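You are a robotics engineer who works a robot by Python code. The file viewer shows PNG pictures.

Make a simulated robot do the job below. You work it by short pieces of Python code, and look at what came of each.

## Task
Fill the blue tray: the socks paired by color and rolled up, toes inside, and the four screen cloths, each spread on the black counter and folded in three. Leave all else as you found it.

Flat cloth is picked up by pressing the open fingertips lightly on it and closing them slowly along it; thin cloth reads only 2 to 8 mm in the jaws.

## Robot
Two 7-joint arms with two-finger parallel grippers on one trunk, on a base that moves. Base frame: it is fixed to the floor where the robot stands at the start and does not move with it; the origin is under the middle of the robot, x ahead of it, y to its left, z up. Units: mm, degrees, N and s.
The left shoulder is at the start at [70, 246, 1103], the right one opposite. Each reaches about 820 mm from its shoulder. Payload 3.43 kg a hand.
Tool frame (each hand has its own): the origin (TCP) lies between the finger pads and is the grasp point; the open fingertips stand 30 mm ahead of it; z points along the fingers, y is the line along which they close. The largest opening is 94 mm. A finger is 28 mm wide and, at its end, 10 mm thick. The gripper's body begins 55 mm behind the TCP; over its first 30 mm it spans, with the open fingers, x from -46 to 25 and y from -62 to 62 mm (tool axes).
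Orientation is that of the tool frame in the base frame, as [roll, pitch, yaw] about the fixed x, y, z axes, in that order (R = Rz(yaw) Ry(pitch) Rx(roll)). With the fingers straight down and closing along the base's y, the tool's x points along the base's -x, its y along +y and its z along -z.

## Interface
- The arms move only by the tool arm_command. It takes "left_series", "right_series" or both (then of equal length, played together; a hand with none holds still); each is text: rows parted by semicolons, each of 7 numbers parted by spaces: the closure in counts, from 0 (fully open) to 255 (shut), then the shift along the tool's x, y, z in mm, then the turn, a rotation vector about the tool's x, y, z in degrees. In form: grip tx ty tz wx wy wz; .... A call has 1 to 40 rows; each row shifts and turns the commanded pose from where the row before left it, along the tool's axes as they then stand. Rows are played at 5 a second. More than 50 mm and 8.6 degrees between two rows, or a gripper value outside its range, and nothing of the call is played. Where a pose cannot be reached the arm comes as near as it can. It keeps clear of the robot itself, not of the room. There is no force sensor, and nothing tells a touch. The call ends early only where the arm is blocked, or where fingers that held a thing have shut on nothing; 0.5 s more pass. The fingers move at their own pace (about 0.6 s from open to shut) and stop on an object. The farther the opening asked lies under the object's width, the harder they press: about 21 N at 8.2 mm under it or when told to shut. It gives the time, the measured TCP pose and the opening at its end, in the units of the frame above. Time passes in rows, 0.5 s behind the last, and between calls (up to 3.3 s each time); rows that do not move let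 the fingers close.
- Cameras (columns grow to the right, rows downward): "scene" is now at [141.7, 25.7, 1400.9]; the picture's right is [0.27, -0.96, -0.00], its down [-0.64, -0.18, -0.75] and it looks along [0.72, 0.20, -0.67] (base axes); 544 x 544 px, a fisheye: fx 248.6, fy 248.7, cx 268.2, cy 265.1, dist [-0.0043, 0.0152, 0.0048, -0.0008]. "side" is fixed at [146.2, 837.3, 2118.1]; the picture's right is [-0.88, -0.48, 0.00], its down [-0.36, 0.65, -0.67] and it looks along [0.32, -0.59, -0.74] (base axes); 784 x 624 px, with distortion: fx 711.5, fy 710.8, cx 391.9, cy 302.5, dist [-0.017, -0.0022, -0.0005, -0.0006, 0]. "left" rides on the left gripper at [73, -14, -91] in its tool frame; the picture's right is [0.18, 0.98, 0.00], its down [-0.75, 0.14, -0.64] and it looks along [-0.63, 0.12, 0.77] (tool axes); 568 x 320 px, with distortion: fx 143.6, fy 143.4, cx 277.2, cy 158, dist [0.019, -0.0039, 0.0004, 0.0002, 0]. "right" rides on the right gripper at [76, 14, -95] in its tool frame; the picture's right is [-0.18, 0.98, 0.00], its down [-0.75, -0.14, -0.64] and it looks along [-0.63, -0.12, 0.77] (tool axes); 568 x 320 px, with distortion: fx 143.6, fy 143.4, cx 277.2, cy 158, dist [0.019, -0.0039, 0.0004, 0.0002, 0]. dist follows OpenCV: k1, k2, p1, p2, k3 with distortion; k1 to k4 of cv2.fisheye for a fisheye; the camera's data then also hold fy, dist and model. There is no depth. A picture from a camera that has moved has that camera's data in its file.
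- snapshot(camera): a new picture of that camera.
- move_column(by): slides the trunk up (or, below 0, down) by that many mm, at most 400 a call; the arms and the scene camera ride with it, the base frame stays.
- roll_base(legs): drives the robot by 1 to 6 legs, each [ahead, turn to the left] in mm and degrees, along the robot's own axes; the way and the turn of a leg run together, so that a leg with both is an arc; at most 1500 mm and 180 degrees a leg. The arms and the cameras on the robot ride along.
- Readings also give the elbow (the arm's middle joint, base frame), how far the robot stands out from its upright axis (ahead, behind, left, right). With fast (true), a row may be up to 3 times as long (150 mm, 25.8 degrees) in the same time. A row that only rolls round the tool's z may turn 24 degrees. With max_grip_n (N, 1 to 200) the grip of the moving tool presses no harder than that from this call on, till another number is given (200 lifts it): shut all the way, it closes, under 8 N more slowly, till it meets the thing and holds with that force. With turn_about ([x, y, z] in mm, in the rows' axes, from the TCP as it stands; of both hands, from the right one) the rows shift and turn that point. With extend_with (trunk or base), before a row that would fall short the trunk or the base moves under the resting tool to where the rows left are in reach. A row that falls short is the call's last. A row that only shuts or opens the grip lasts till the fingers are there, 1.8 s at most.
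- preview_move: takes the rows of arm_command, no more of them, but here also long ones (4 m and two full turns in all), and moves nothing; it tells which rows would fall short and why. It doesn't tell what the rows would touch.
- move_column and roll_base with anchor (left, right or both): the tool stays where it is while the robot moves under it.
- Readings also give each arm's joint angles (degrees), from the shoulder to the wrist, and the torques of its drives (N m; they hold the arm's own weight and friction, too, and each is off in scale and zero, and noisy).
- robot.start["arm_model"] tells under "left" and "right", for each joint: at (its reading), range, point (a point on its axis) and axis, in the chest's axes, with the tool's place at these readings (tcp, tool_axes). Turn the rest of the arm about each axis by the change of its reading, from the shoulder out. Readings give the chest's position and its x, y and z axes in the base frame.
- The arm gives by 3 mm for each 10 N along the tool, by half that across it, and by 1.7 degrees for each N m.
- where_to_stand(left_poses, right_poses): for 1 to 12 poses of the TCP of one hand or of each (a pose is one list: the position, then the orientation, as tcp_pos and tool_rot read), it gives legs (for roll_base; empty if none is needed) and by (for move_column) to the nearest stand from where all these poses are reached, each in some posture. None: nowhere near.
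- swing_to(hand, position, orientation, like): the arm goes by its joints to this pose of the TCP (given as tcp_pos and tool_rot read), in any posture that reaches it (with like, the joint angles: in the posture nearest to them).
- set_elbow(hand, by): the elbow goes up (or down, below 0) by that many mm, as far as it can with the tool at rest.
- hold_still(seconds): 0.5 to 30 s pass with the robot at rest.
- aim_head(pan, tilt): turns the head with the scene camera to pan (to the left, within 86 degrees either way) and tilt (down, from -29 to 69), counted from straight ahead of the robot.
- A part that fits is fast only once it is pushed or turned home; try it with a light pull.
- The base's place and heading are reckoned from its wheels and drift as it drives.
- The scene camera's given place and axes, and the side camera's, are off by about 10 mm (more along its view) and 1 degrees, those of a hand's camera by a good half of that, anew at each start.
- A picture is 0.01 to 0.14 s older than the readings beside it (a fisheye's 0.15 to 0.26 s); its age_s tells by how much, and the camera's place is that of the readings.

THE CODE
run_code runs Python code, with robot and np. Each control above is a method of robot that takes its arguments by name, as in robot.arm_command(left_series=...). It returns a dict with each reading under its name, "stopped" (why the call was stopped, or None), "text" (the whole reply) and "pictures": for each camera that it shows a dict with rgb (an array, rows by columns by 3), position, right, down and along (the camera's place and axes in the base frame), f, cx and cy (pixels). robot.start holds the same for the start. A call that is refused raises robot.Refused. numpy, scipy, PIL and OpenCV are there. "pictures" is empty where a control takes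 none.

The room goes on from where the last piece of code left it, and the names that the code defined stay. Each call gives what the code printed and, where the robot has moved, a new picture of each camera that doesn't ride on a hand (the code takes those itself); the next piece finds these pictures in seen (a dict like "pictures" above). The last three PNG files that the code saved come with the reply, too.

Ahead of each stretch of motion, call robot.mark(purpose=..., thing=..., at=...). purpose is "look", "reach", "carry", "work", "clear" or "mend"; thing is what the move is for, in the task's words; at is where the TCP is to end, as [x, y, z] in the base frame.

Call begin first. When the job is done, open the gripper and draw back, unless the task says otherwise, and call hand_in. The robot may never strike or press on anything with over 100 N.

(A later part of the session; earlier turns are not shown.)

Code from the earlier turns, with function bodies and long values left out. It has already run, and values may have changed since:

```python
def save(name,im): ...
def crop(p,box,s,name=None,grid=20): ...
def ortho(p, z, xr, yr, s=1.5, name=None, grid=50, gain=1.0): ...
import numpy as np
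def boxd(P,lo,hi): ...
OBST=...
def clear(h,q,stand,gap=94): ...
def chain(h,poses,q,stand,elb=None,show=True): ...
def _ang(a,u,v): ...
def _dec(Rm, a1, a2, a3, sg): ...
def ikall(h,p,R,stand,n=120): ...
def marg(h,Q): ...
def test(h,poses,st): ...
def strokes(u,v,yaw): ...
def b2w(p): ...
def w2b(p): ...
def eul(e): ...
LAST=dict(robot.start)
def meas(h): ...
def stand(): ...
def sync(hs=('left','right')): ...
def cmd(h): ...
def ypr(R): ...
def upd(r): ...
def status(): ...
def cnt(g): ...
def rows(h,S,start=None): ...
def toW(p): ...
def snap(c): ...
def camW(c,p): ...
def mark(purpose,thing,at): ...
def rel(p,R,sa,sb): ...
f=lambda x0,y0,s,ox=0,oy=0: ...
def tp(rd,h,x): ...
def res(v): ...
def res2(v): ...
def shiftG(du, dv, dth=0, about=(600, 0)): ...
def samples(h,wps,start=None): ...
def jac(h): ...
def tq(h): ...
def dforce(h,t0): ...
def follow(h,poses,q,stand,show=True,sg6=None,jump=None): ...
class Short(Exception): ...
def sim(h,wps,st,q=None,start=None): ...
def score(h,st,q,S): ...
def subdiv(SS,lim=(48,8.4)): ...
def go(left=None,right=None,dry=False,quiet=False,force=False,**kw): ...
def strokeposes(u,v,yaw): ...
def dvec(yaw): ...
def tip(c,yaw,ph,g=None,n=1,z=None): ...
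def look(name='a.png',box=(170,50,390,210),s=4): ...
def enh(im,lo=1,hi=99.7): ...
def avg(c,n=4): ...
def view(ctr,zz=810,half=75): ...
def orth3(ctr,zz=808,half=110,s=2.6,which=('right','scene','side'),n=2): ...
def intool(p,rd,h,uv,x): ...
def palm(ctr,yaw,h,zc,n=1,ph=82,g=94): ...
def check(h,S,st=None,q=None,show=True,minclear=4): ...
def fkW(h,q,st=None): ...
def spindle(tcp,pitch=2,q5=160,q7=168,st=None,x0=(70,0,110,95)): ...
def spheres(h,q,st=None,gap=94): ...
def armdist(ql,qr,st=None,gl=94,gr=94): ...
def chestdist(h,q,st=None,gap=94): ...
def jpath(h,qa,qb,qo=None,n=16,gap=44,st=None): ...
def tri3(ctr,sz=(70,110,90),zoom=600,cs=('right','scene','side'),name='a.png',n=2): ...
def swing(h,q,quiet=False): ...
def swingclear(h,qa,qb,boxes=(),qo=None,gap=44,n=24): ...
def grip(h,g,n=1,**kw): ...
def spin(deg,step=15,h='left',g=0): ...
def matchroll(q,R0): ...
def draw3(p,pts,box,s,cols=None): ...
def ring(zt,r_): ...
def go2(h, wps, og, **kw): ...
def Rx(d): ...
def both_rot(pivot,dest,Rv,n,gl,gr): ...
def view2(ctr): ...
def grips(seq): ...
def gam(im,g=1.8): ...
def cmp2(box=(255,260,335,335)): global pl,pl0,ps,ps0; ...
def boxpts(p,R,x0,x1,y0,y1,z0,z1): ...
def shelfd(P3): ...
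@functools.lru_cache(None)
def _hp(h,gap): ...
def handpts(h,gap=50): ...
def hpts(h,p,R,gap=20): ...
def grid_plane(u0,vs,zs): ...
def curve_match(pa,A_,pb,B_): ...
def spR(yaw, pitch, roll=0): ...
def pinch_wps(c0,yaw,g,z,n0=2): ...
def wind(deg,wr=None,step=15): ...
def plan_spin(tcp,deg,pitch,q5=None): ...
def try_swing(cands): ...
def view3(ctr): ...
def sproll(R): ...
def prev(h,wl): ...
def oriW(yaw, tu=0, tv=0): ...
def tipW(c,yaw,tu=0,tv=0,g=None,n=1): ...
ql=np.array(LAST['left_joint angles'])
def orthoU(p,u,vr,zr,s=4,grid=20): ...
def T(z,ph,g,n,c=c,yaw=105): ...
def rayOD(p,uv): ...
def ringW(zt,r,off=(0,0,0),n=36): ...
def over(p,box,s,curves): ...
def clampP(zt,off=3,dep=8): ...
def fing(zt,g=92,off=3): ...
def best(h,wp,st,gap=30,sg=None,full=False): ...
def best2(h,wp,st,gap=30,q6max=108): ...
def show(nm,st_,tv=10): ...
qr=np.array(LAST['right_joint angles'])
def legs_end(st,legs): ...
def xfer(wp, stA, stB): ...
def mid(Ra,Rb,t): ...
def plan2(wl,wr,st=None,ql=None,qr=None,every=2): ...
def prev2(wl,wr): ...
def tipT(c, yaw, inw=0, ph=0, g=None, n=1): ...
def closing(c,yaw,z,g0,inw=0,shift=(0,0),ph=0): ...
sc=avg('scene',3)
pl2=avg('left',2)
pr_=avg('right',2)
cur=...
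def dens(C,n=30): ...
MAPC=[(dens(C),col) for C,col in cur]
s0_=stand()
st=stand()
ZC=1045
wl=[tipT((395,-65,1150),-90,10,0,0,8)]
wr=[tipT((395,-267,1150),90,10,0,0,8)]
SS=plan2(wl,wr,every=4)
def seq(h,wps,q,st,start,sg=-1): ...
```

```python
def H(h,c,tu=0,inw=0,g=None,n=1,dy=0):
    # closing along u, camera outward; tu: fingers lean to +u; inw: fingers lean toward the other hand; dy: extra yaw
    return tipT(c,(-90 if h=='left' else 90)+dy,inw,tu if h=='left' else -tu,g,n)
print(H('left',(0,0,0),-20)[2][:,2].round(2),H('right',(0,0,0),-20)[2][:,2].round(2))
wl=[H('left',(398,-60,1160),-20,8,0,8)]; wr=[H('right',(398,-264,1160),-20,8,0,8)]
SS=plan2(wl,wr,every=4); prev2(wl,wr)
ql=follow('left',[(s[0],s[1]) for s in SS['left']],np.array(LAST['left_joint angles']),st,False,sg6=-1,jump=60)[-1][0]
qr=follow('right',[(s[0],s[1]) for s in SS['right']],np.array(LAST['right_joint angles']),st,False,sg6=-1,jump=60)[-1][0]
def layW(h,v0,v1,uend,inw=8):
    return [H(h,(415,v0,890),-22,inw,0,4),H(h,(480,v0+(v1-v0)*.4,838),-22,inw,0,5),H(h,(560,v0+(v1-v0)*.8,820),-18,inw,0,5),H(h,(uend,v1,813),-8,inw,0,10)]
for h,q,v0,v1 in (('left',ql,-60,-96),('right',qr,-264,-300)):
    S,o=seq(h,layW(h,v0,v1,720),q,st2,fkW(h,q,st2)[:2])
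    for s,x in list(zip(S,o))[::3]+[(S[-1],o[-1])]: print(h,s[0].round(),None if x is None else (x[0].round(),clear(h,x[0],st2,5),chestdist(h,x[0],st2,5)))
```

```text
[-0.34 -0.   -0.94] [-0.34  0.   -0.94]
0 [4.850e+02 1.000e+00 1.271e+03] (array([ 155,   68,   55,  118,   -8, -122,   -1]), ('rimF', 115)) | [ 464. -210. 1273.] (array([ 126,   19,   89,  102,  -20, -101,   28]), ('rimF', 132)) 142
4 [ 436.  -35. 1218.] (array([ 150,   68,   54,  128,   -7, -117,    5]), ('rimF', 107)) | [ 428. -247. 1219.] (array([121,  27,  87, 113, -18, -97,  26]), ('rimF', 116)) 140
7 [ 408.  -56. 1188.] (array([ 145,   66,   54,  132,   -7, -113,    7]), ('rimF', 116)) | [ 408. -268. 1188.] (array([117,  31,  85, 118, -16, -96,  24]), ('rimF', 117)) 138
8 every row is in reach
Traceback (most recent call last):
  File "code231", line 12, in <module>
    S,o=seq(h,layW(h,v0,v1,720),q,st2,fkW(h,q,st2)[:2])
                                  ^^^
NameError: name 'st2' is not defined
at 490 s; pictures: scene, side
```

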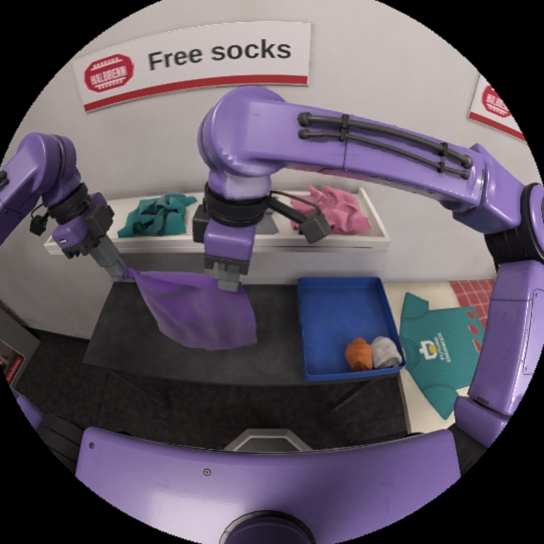

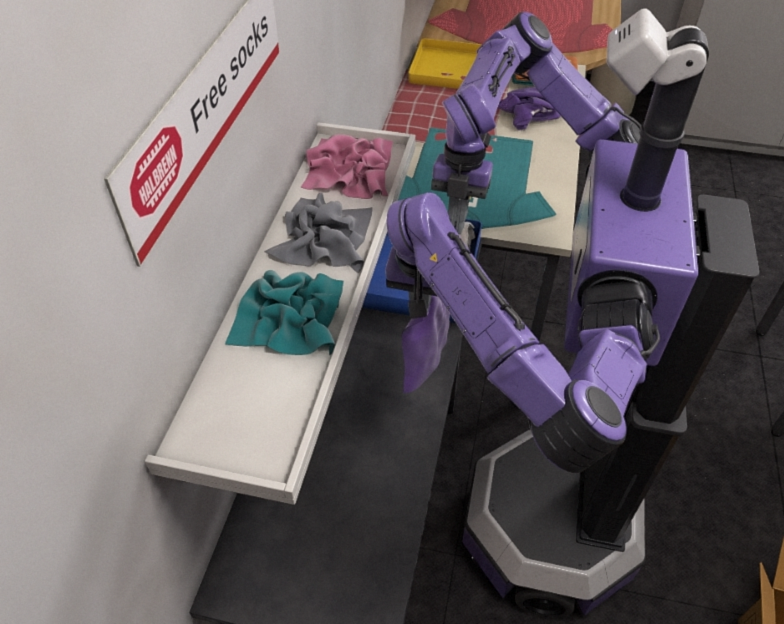

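```python
st2=(st[0],st[1],st[2],ZC)
for h,q,v0,v1 in (('left',ql,-60,-96),('right',qr,-264,-300)):
    S,o=seq(h,layW(h,v0,v1,720),q,st2,fkW(h,q,st2)[:2])
    for s,x in list(zip(S,o))[::3]+[(S[-1],o[-1])]: print(h,s[0].round(),None if x is None else (x[0].round(),clear(h,x[0],st2,5),chestdist(h,x[0],st2,5)))
```

```text
left [411. -56. 967.] (array([ 141.,   67.,   56.,  132.,   -9., -112.,    7.]), ('rimF', 79, array([ 280.,  243., 1141.])), 144)
left [426. -56. 918.] (array([ 135.,   64.,   51.,  130.,  -18., -104.,   -0.]), ('rimF', 85, array([ 297.,  237., 1136.])), 159)
left [461. -63. 882.] (array([124.,  59.,  55., 123., -25., -99.,  -5.]), ('rimF', 89, array([ 331.,  223., 1127.])), 195)
left [506. -73. 861.] (array([118.,  52.,  56., 113., -27., -96., -10.]), ('top', 86, array([ 363.,  199., 1125.])), 234)
left [553. -83. 850.] (array([114.,  45.,  58., 103., -28., -95., -14.]), ('top', 78, array([ 390.,  176., 1120.])), 244)
left [603. -87. 846.] (array([112.,  39.,  58.,  92., -28., -94., -20.]), ('top', 78, array([ 410.,  149., 1121.])), 244)
left [658. -89. 844.] (array([110.,  31.,  57.,  78., -26., -93., -26.]), ('rimF', 69, array([ 432.,  117., 1117.])), 233)
left [705. -91. 843.] (array([106.,  25.,  57.,  65., -24., -94., -32.]), ('wall', 33, array([ 448.,   86., 1107.])), 222)
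left [724. -92. 842.] (array([105.,  22.,  57.,  60., -24., -93., -34.]), ('wall', 21, array([ 454.,   73., 1102.])), 218)
right [ 411. -268.  967.] (array([116.,  30.,  83., 118., -17., -95.,  23.]), ('rimF', 80, array([ 425., -626., 1158.])), 139)
right [ 426. -268.  918.] (array([109.,  30.,  81., 117., -25., -92.,  20.]), ('rimF', 85, array([ 439., -624., 1126.])), 155)
right [ 461. -275.  882.] (array([104.,  30.,  78., 111., -29., -93.,  15.]), ('trayL', 70, array([ 445., -623., 1103.])), 192)
right [ 506. -286.  861.] (array([ 99.,  29.,  78., 103., -32., -96.,  10.]), ('trayL', 49, array([ 450., -621., 1083.])), 214)
right [ 553. -295.  850.] (array([ 97.,  28.,  79.,  95., -33., -99.,   5.]), ('trayL', 37, array([ 454., -613., 1074.])), 224)
right [ 603. -299.  846.] (array([  96.,   24.,   80.,   84.,  -35., -101.,   -0.]), ('trayL', 34, array([ 461., -596., 1068.])), 224)
right [ 658. -302.  844.] (array([  93.,   19.,   82.,   70.,  -36., -104.,   -6.]), ('trayL', 33, array([ 469., -569., 1058.])), 215)
right [ 705. -303.  843.] (array([  92.,   12.,   83.,   55.,  -38., -106.,  -14.]), ('wall', 33, array([ 474., -537., 1052.])), 204)
right [ 724. -304.  842.] (array([  91.,    9.,   84.,   49.,  -41., -106.,  -17.]), ('wall', 21, array([ 475., -522., 1047.])), 199)
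at 490 s; pictures: none, as the robot has not moved
```

```python
mark('work','purple screen cloth (spread on the black counter)',(722,-200,843))
go(left=wl,right=wr,force=True,quiet=True)
upd(robot.move_column(by=float(round(ZC-stand()[3])))); sync(); status()
LW={'left':layW('left',-60,-96,720),'right':layW('right',-264,-300,720)}
prev2(LW['left'],LW['right'])
go(left=LW['left'][:3],right=LW['right'][:3],force=True)
P=tri3(np.array([500,-180,800.]),sz=(150,150,90),zoom=620,cs=('left','right','scene'))
```

```text
t 495.3 stand [ 1.133e+02 -2.610e+02  4.000e-01  1.045e+03]
left [408.2 -56.6 978.8] ypr [-90.1   7.9 -19.8] gap 2.2 dcmd [0. 0. 0.] q [ 146.   66.   54.  132.   -6. -112.    7.] ('rimF', 81, array([ 274.,  240., 1152.]))
right [ 407.8 -268.   978.5] ypr [90.3  8.1 20. ] gap 2.4 dcmd [0. 0. 0.] q [116.  30.  85. 118. -16. -97.  25.] ('rimF', 81, array([ 424., -627., 1160.]))
24 every row is in reach
t 498.9 stand [ 1.1350e+02 -2.6110e+02  4.0000e-01  1.0451e+03]
left [568.7 -84.2 847.1] ypr [-89.8   8.1 -18.3] gap 2.2 dcmd [-0.5  0.4 -1.2] q [115.  42.  55. 100. -27. -92. -18.] ('top', 76, array([ 396.,  164., 1129.]))
right [ 568.9 -297.5  847.4] ypr [89.8  7.8 18. ] gap 2.4 dcmd [-0.3 -0.5 -0.9] q [ 99.  26.  76.  92. -33. -98.   2.] ('trayL', 34, array([ 456., -608., 1079.]))
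at 500 s; pictures: scene, side, a.png
```

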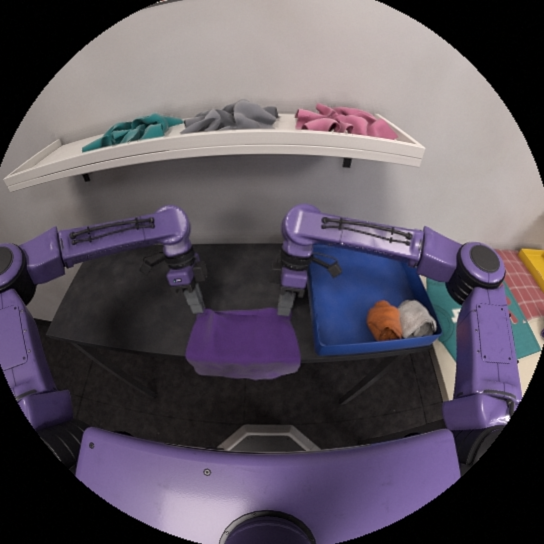

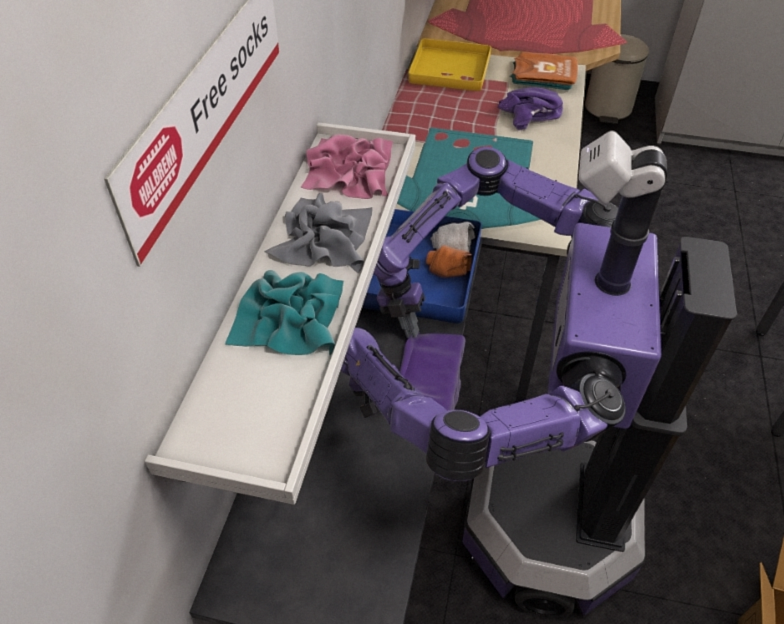

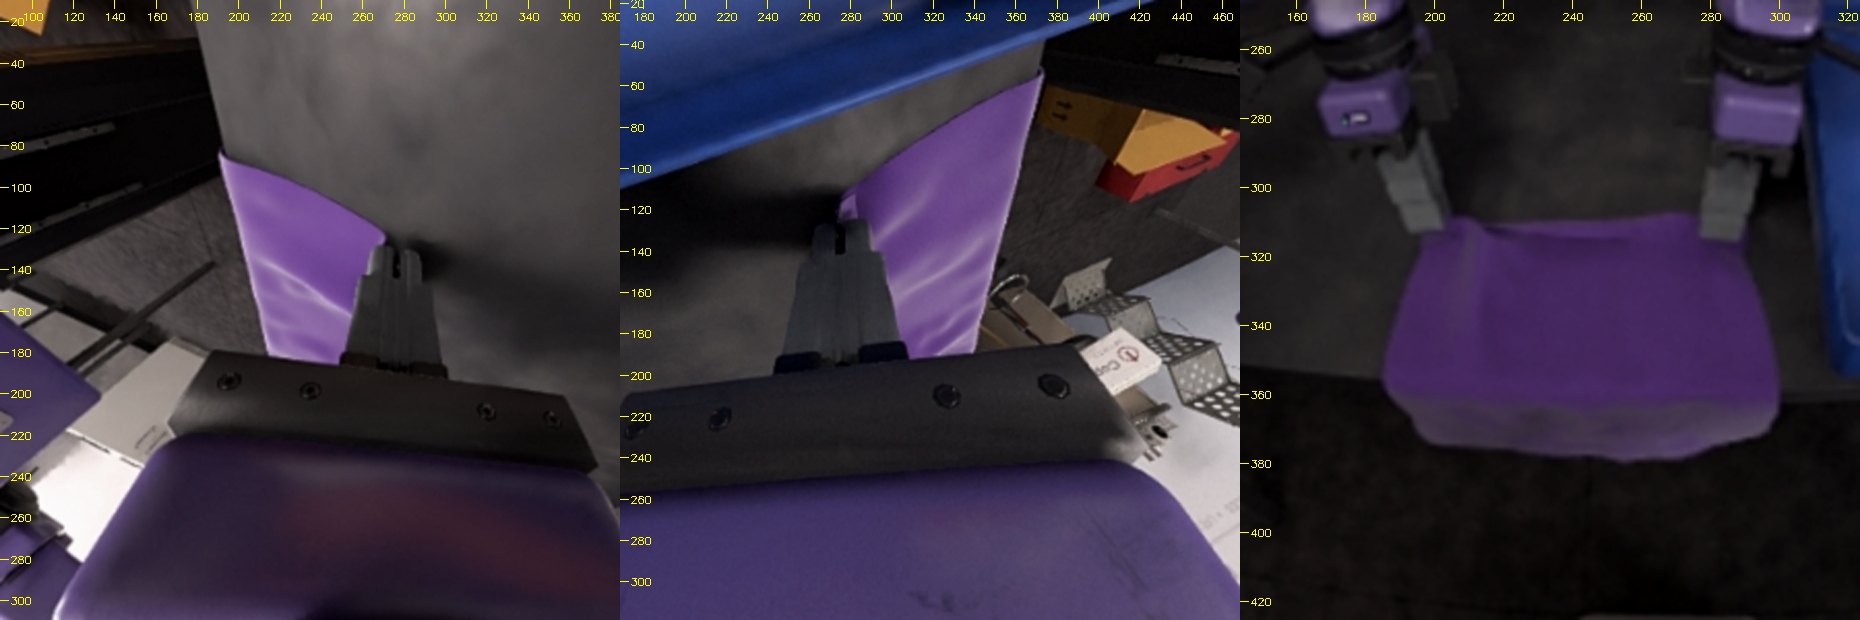

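```python
go(left=[H('left',(720,-88,813),-6,8,0,10)],right=[H('right',(720,-293,813),-6,8,0,10)],force=True)
sc=avg('scene',3); pl2=avg('left',2); pr_=avg('right',2)
def top3(ps,z=802,ur=(430,830),vr=(-370,-10),s=1.7,name='a.png',grid=25):
    save(name,np.hstack([enh(ortho(p_,z,ur,vr,s=s,grid=0),.5,99.9) if False else ortho(p_,z,ur,vr,s=s,grid=grid,gain=1.5) for p_ in ps]))
top3((pl2,sc,pr_))
```

```text
t 502.9 stand [ 1.1340e+02 -2.6100e+02  4.0000e-01  1.0447e+03]
left [722.5 -83.1 840.7] ypr [-89.8   8.1  -6.2] gap 2.2 dcmd [-0.6  0.8 -1.8] q [104.  26.  61.  63. -30. -92. -33.] ('wall', 28, array([ 448.,   90., 1098.]))
right [ 723.1 -297.8  842.4] ypr [89.9  8.2  6. ] gap 2.4 dcmd [-0.  -0.6 -0.1] q [  94.   10.   80.   52.  -40. -100.  -18.] ('wall', 28, array([ 475., -525., 1058.]))
at 503 s; pictures: scene, side, a.png
```

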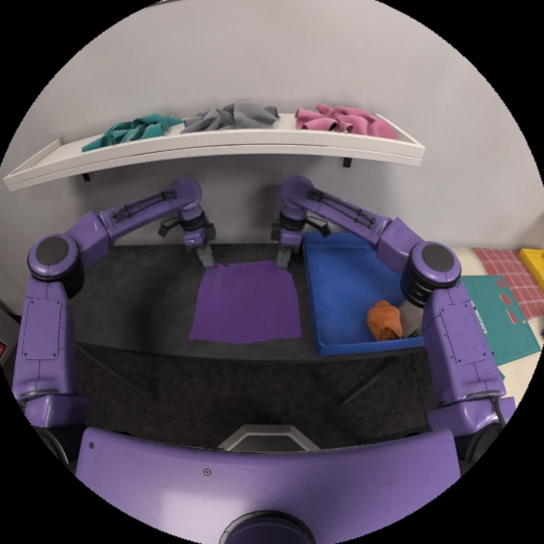

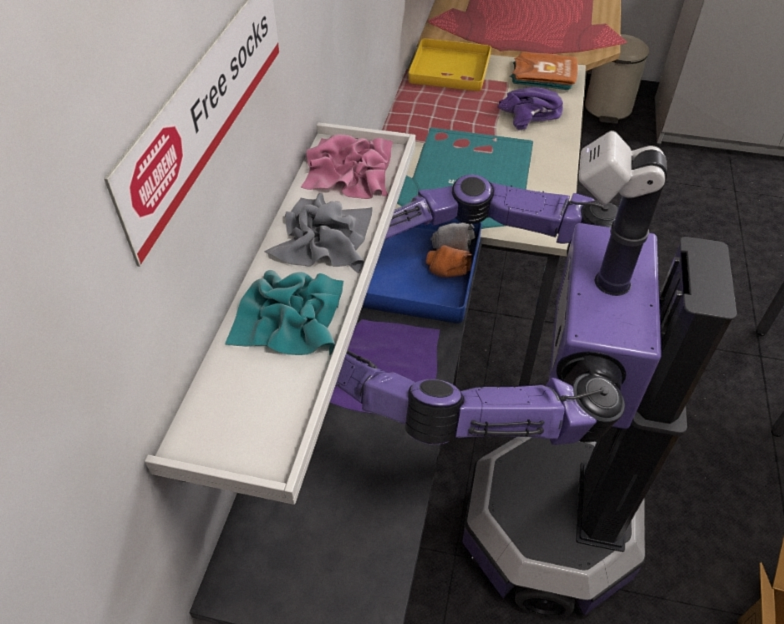

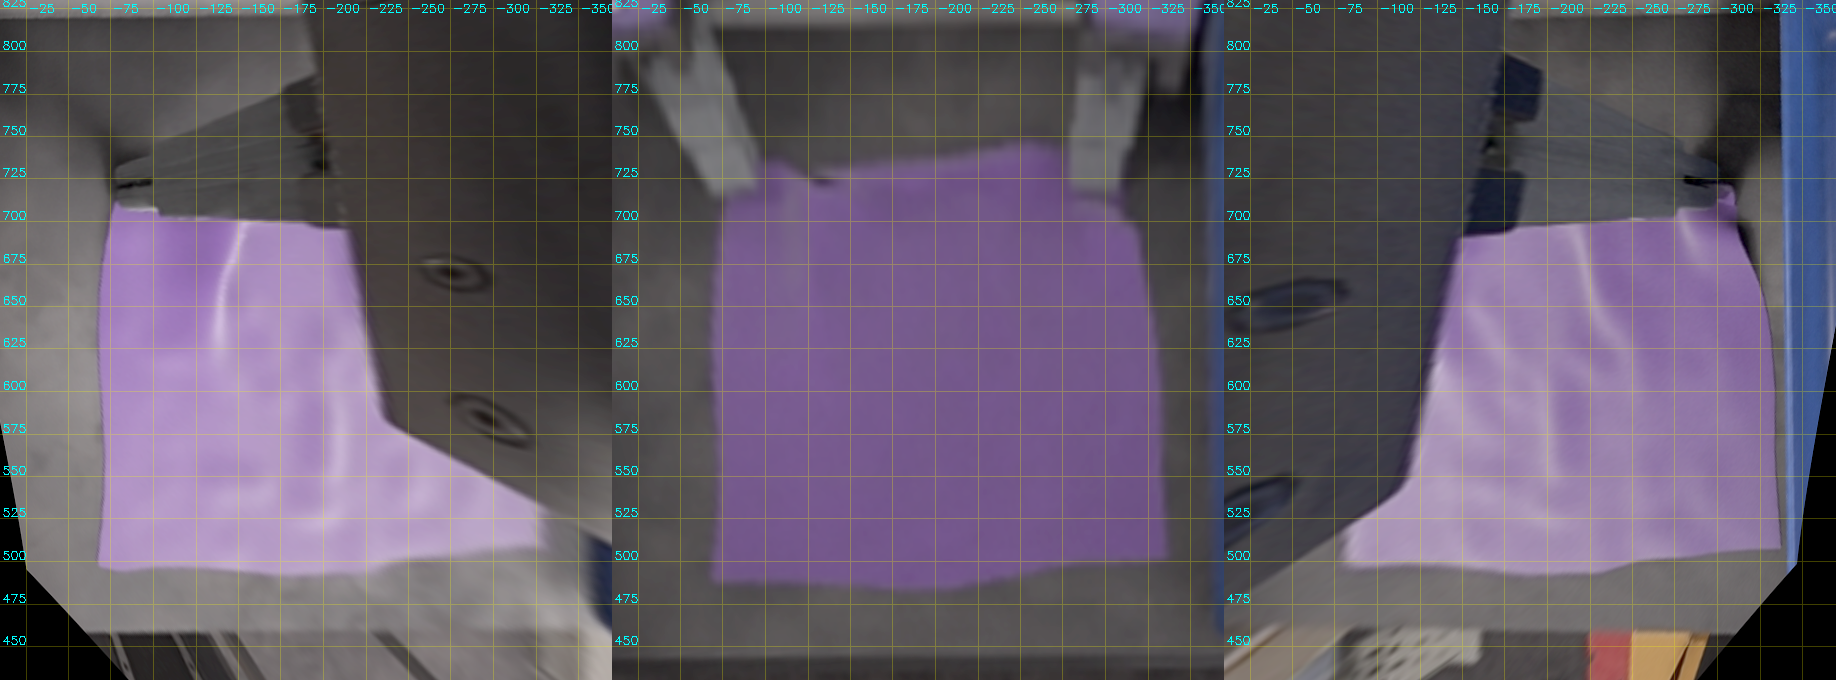

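```python
mark('clear','purple screen cloth',(700,-200,885))
wl=[H('left',(726,-84,810),-5,6,0,2),H('left',(734,-82,814),0,4,40,3),H('left',(736,-80,850),6,4,40,3)]
wr=[H('right',(724,-297,810),-5,6,0,2),H('right',(732,-299,814),0,4,40,3),H('right',(734,-300,850),6,4,40,3)]
prev2(wl,wr)
go(left=wl,right=wr,force=True)
sc=avg('scene',3); pl2=avg('left',2); pr_=avg('right',2)
top3((pl2,sc,pr_))
save('b.png',np.hstack([enh(crop(pl2,(150,40,400,220),3.7),.5,99.9),enh(crop(pr_,(160,40,410,220),3.7),.5,99.9)]))
```

```text
8 every row is in reach
t 505.1 stand [ 1.1380e+02 -2.6090e+02  4.0000e-01  1.0452e+03]
left [732.2 -75.9 878.3] ypr [-89.6   4.1   5.8] gap 40.5 dcmd [-0.6  2.  -1.5] q [112.  30.  59.  74. -42. -83. -30.] ('wall', 41, array([ 432.,  110., 1129.]))
right [ 731.1 -303.4  878.6] ypr [89.6  3.9 -6. ] gap 40.5 dcmd [ 0.2 -1.3 -1.2] q [100.  14.  78.  64. -51. -94. -13.] ('trayL', 41, array([ 470., -549., 1089.]))
at 505 s; pictures: scene, side, a.png, b.png
```

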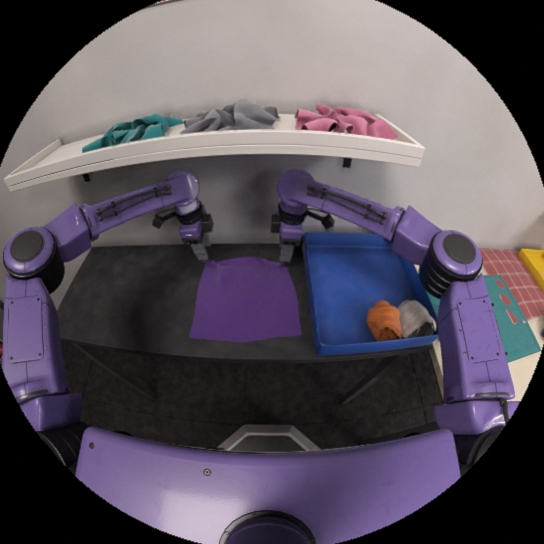

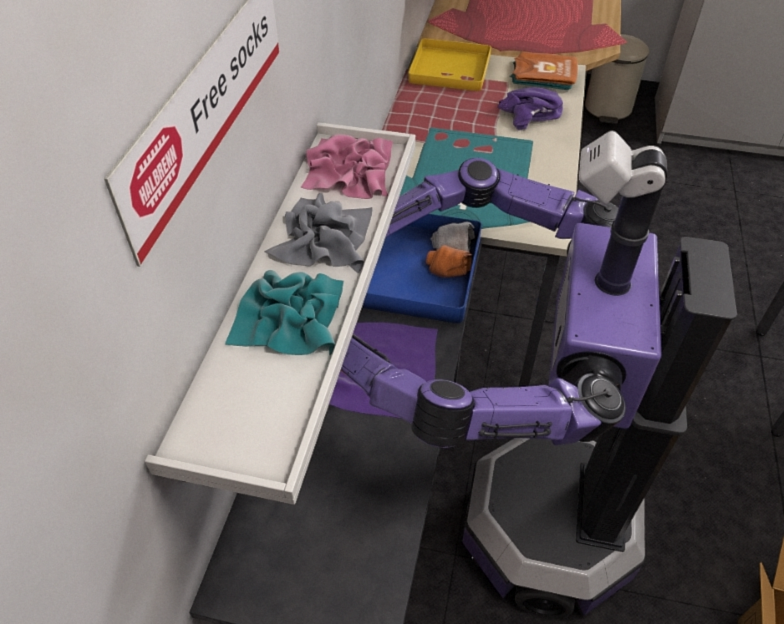

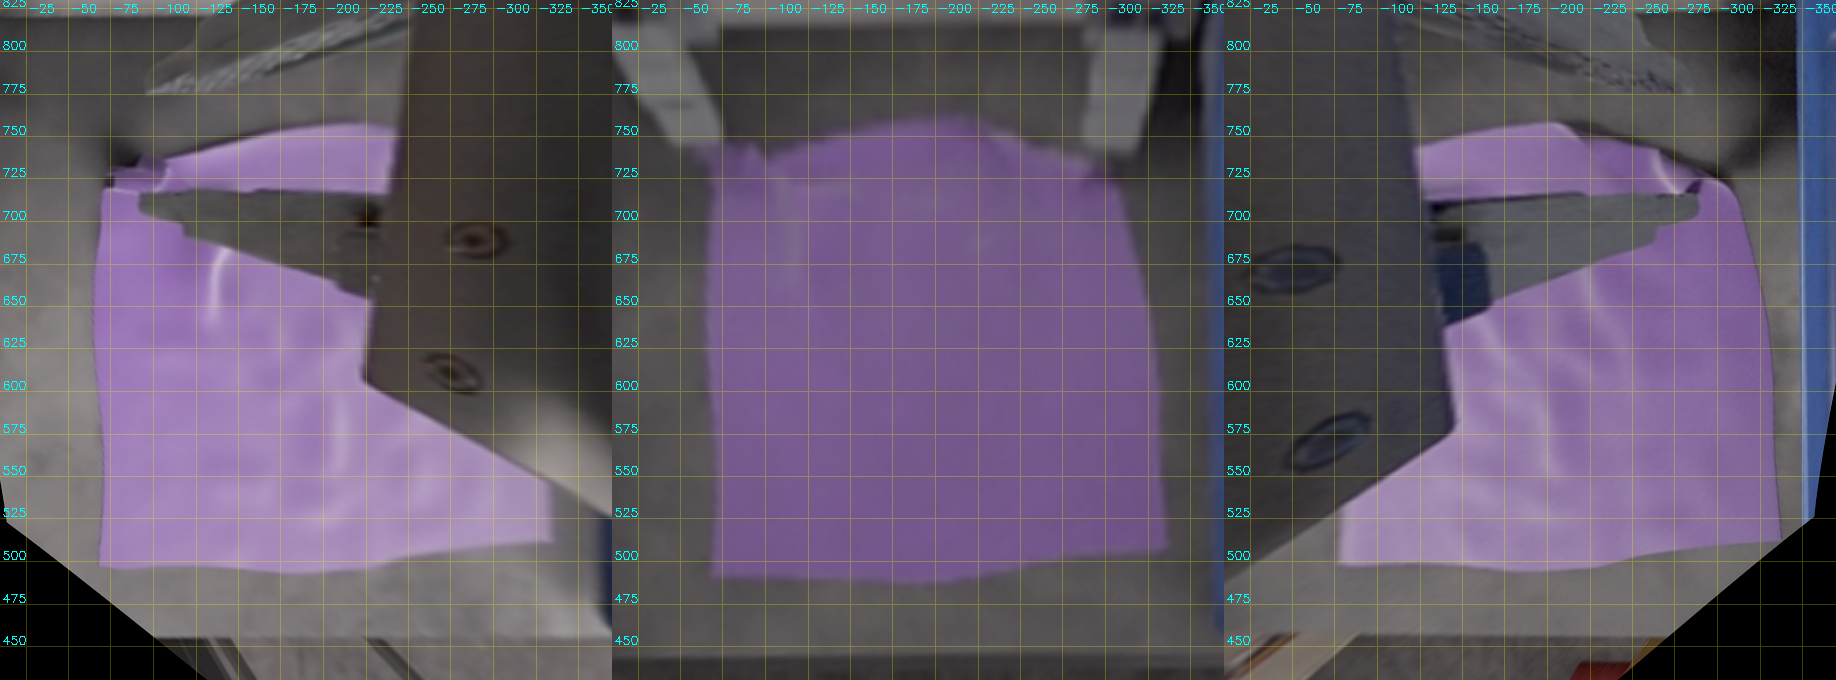

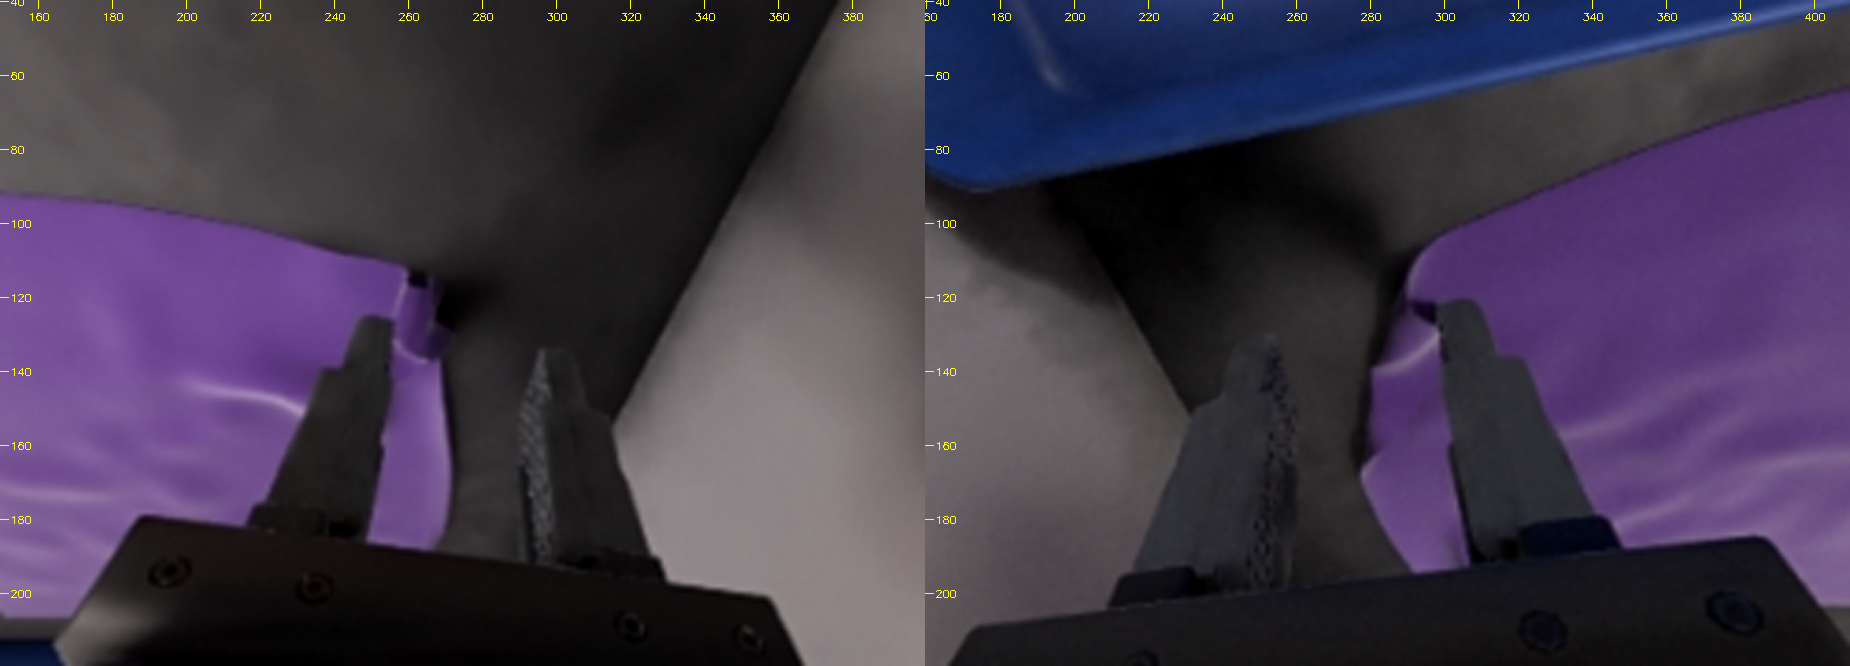

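```python
sc=avg('scene',8); pl2=avg('left',8); pr_=avg('right',8)
save('a.png',np.hstack([enh(crop(pl2,(230,95,300,165),13),.5,99.9),enh(crop(pr_,(255,90,325,160),13),.5,99.9)]))
save('b.png',enh(crop(sc,(190,240,305,285),16),.5,99.9))
```

```text
at 505 s; pictures: a.png, b.png
```

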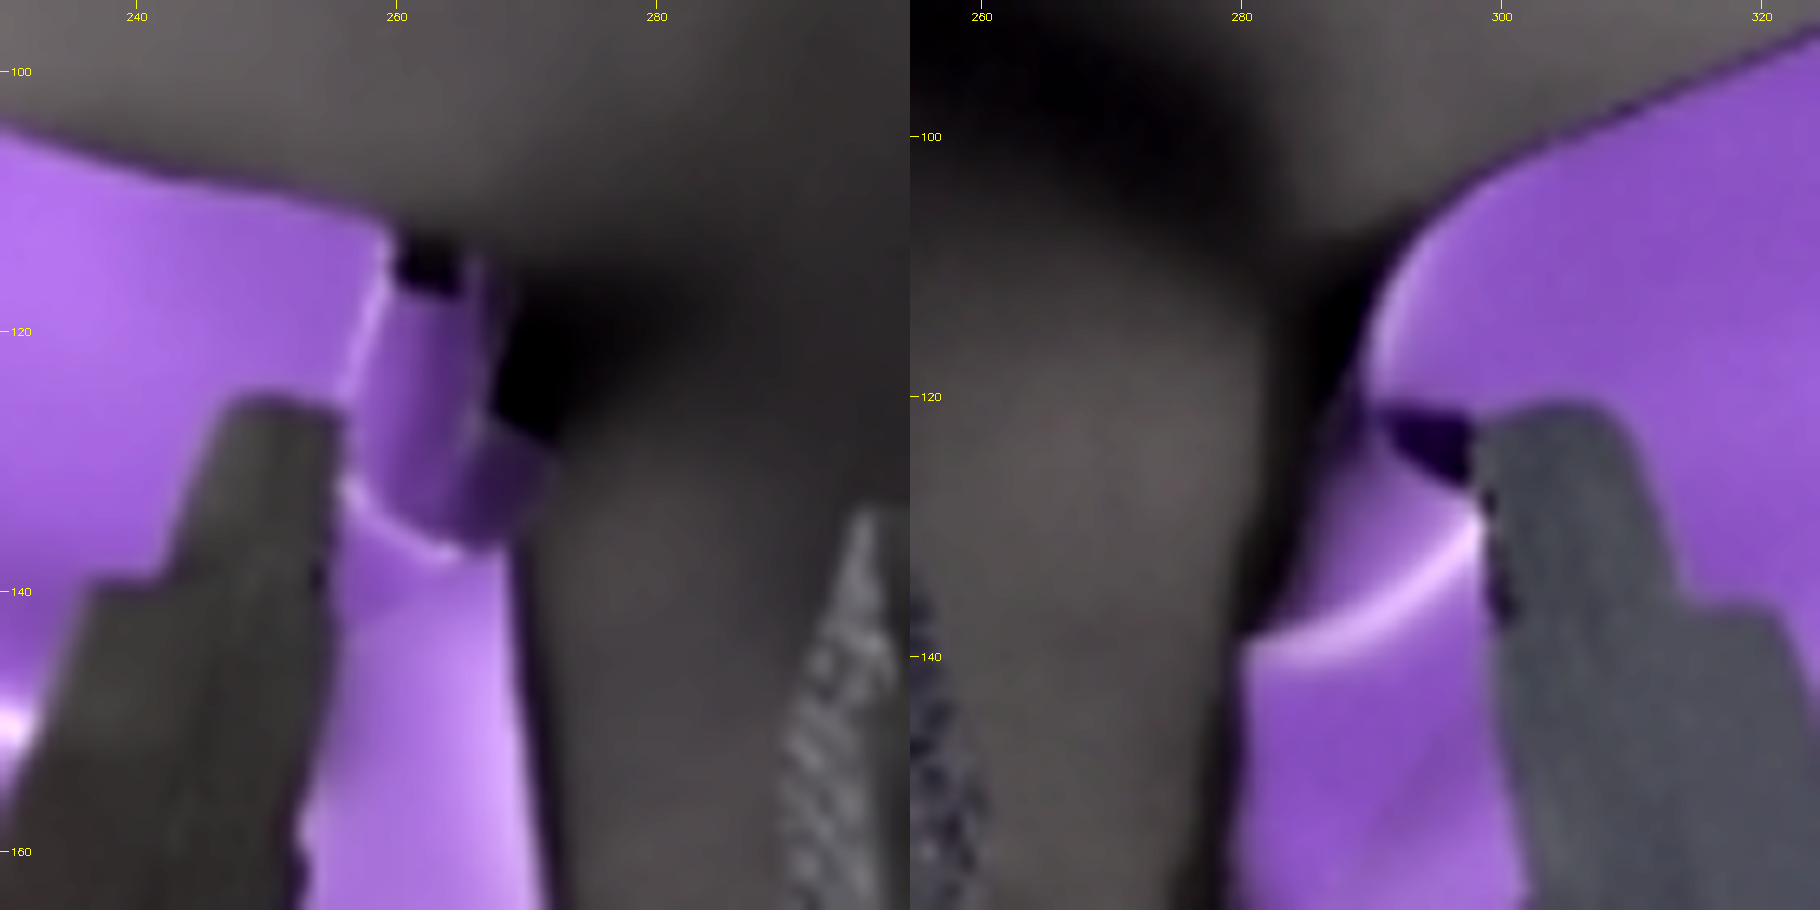

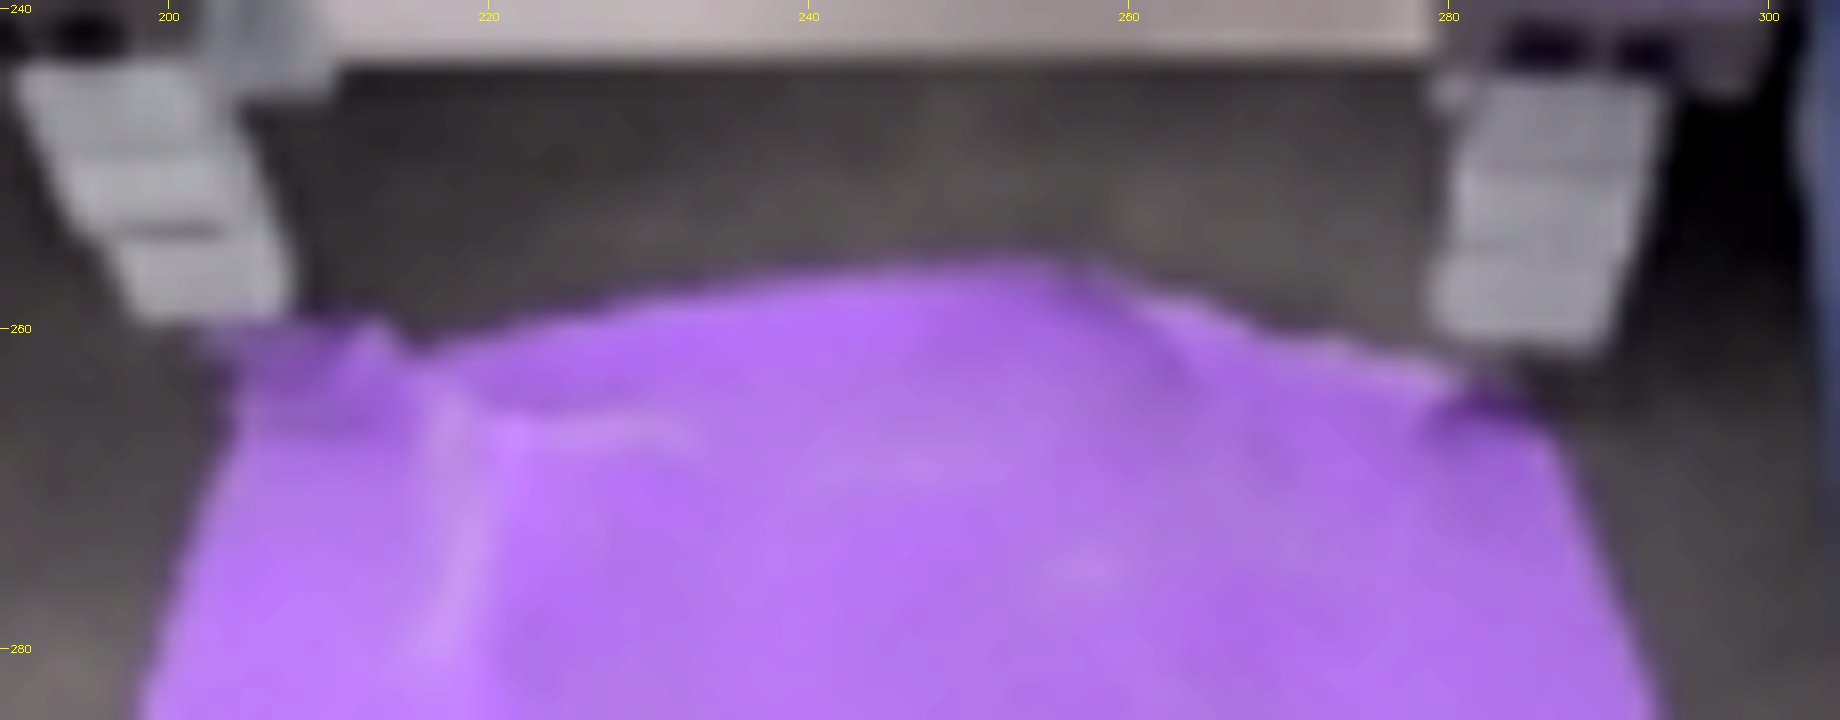

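```python
def iron(h,A,ang,z,g1=76,tilt=1.0,n0=3,n=8,sgn=1,zup=32):
    # anchor fingertip at A, the other finger slides along direction ang (deg from +u; sgn=-1: toward -u)
    d=sgn*np.array([np.cos(np.radians(ang)),np.sin(np.radians(ang))]); A=np.array(A,float)
    def W(g,zz,n_,t=tilt): 
        c=A+d*(g/2+5); return H(h,(c[0],c[1],zz+(g/2+5)*np.sin(np.radians(t))),sgn*t,0,g,n_,dy=ang)
    return [W(6,z+zup,n0),W(6,z+3,2),W(6,z,2),W(g1,z,n),W(g1,z+8,1),W(g1,z+40,2)]
mark('work','purple screen cloth (smooth the far corners)',(730,-200,832))
wl=iron('left',(686,-97),14,801.0); wr=iron('right',(684,-283),-20,800.4)
SS=plan2(wl,wr,every=4); prev2(wl,wr)
go(left=wl[:4],right=wr[:4],force=True)
go(left=wl[4:],right=wr[4:],force=True,quiet=True)
sc=avg('scene',3); pl2=avg('left',3); pr_=avg('right',3)
top3((pl2,sc,pr_))
save('b.png',np.hstack([enh(crop(pl2,(170,50,380,200),4.4),.5,99.9),enh(crop(pr_,(170,50,380,200),4.4),.5,99.9)]))
```

```text
0 [720. -84. 876.] (array([113,  29,  58,  77, -42, -84, -22]), ('rimF', 44)) | [ 718. -297.  876.] (array([101,  14,  76,  66, -49, -95,  -4]), ('trayL', 45)) 113
4 [693. -95. 834.] (array([113,  27,  53,  81, -42, -81, -11]), ('rimF', 65)) | [ 691. -286.  834.] (array([100,  11,  70,  68, -47, -92,  12]), ('trayL', 43)) 73
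8 [699. -94. 831.] (array([112,  26,  52,  79, -41, -80, -12]), ('wall', 65)) | [ 696. -287.  831.] (array([ 99,  11,  71,  67, -48, -93,  11]), ('trayL', 40)) 76
12 [722. -88. 831.] (array([110,  23,  53,  71, -39, -83, -15]), ('wall', 42)) | [ 719. -296.  831.] (array([ 97,   9,  73,  59, -48, -95,   7]), ('trayL', 33)) 90
16 [727. -87. 857.] (array([112,  23,  53,  70, -36, -86, -16]), ('wall', 37)) | [ 724. -298.  856.] (array([  98,    9,   75,   58,  -46, -100,    8]), ('trayL', 28)) 93
17 [727. -87. 872.] (array([113,  23,  54,  69, -35, -88, -15]), ('wall', 37)) | [ 724. -298.  871.] (array([  99,    9,   76,   58,  -45, -102,    9]), ('trayL', 30)) 93
18 every row is in reach
t 508.6 stand [ 1.1290e+02 -2.6110e+02  4.0000e-01  1.0455e+03]
left [726.3 -84.9 830.7] ypr [-75.8   0.1   0.4] gap 76.4 dcmd [-0.9  1.8 -1. ] q [108.  23.  54.  69. -39. -84. -16.] ('wall', 37, array([ 448.,   79., 1115.]))
right [ 722.8 -298.8  832. ] ypr [69.8  0.  -1. ] gap 75.3 dcmd [-1.1 -1.3  0.9] q [ 98.   8.  70.  58. -46. -94.   6.] ('trayL', 27, array([ 473., -519., 1077.]))
at 510 s; pictures: scene, side, a.png, b.png
```

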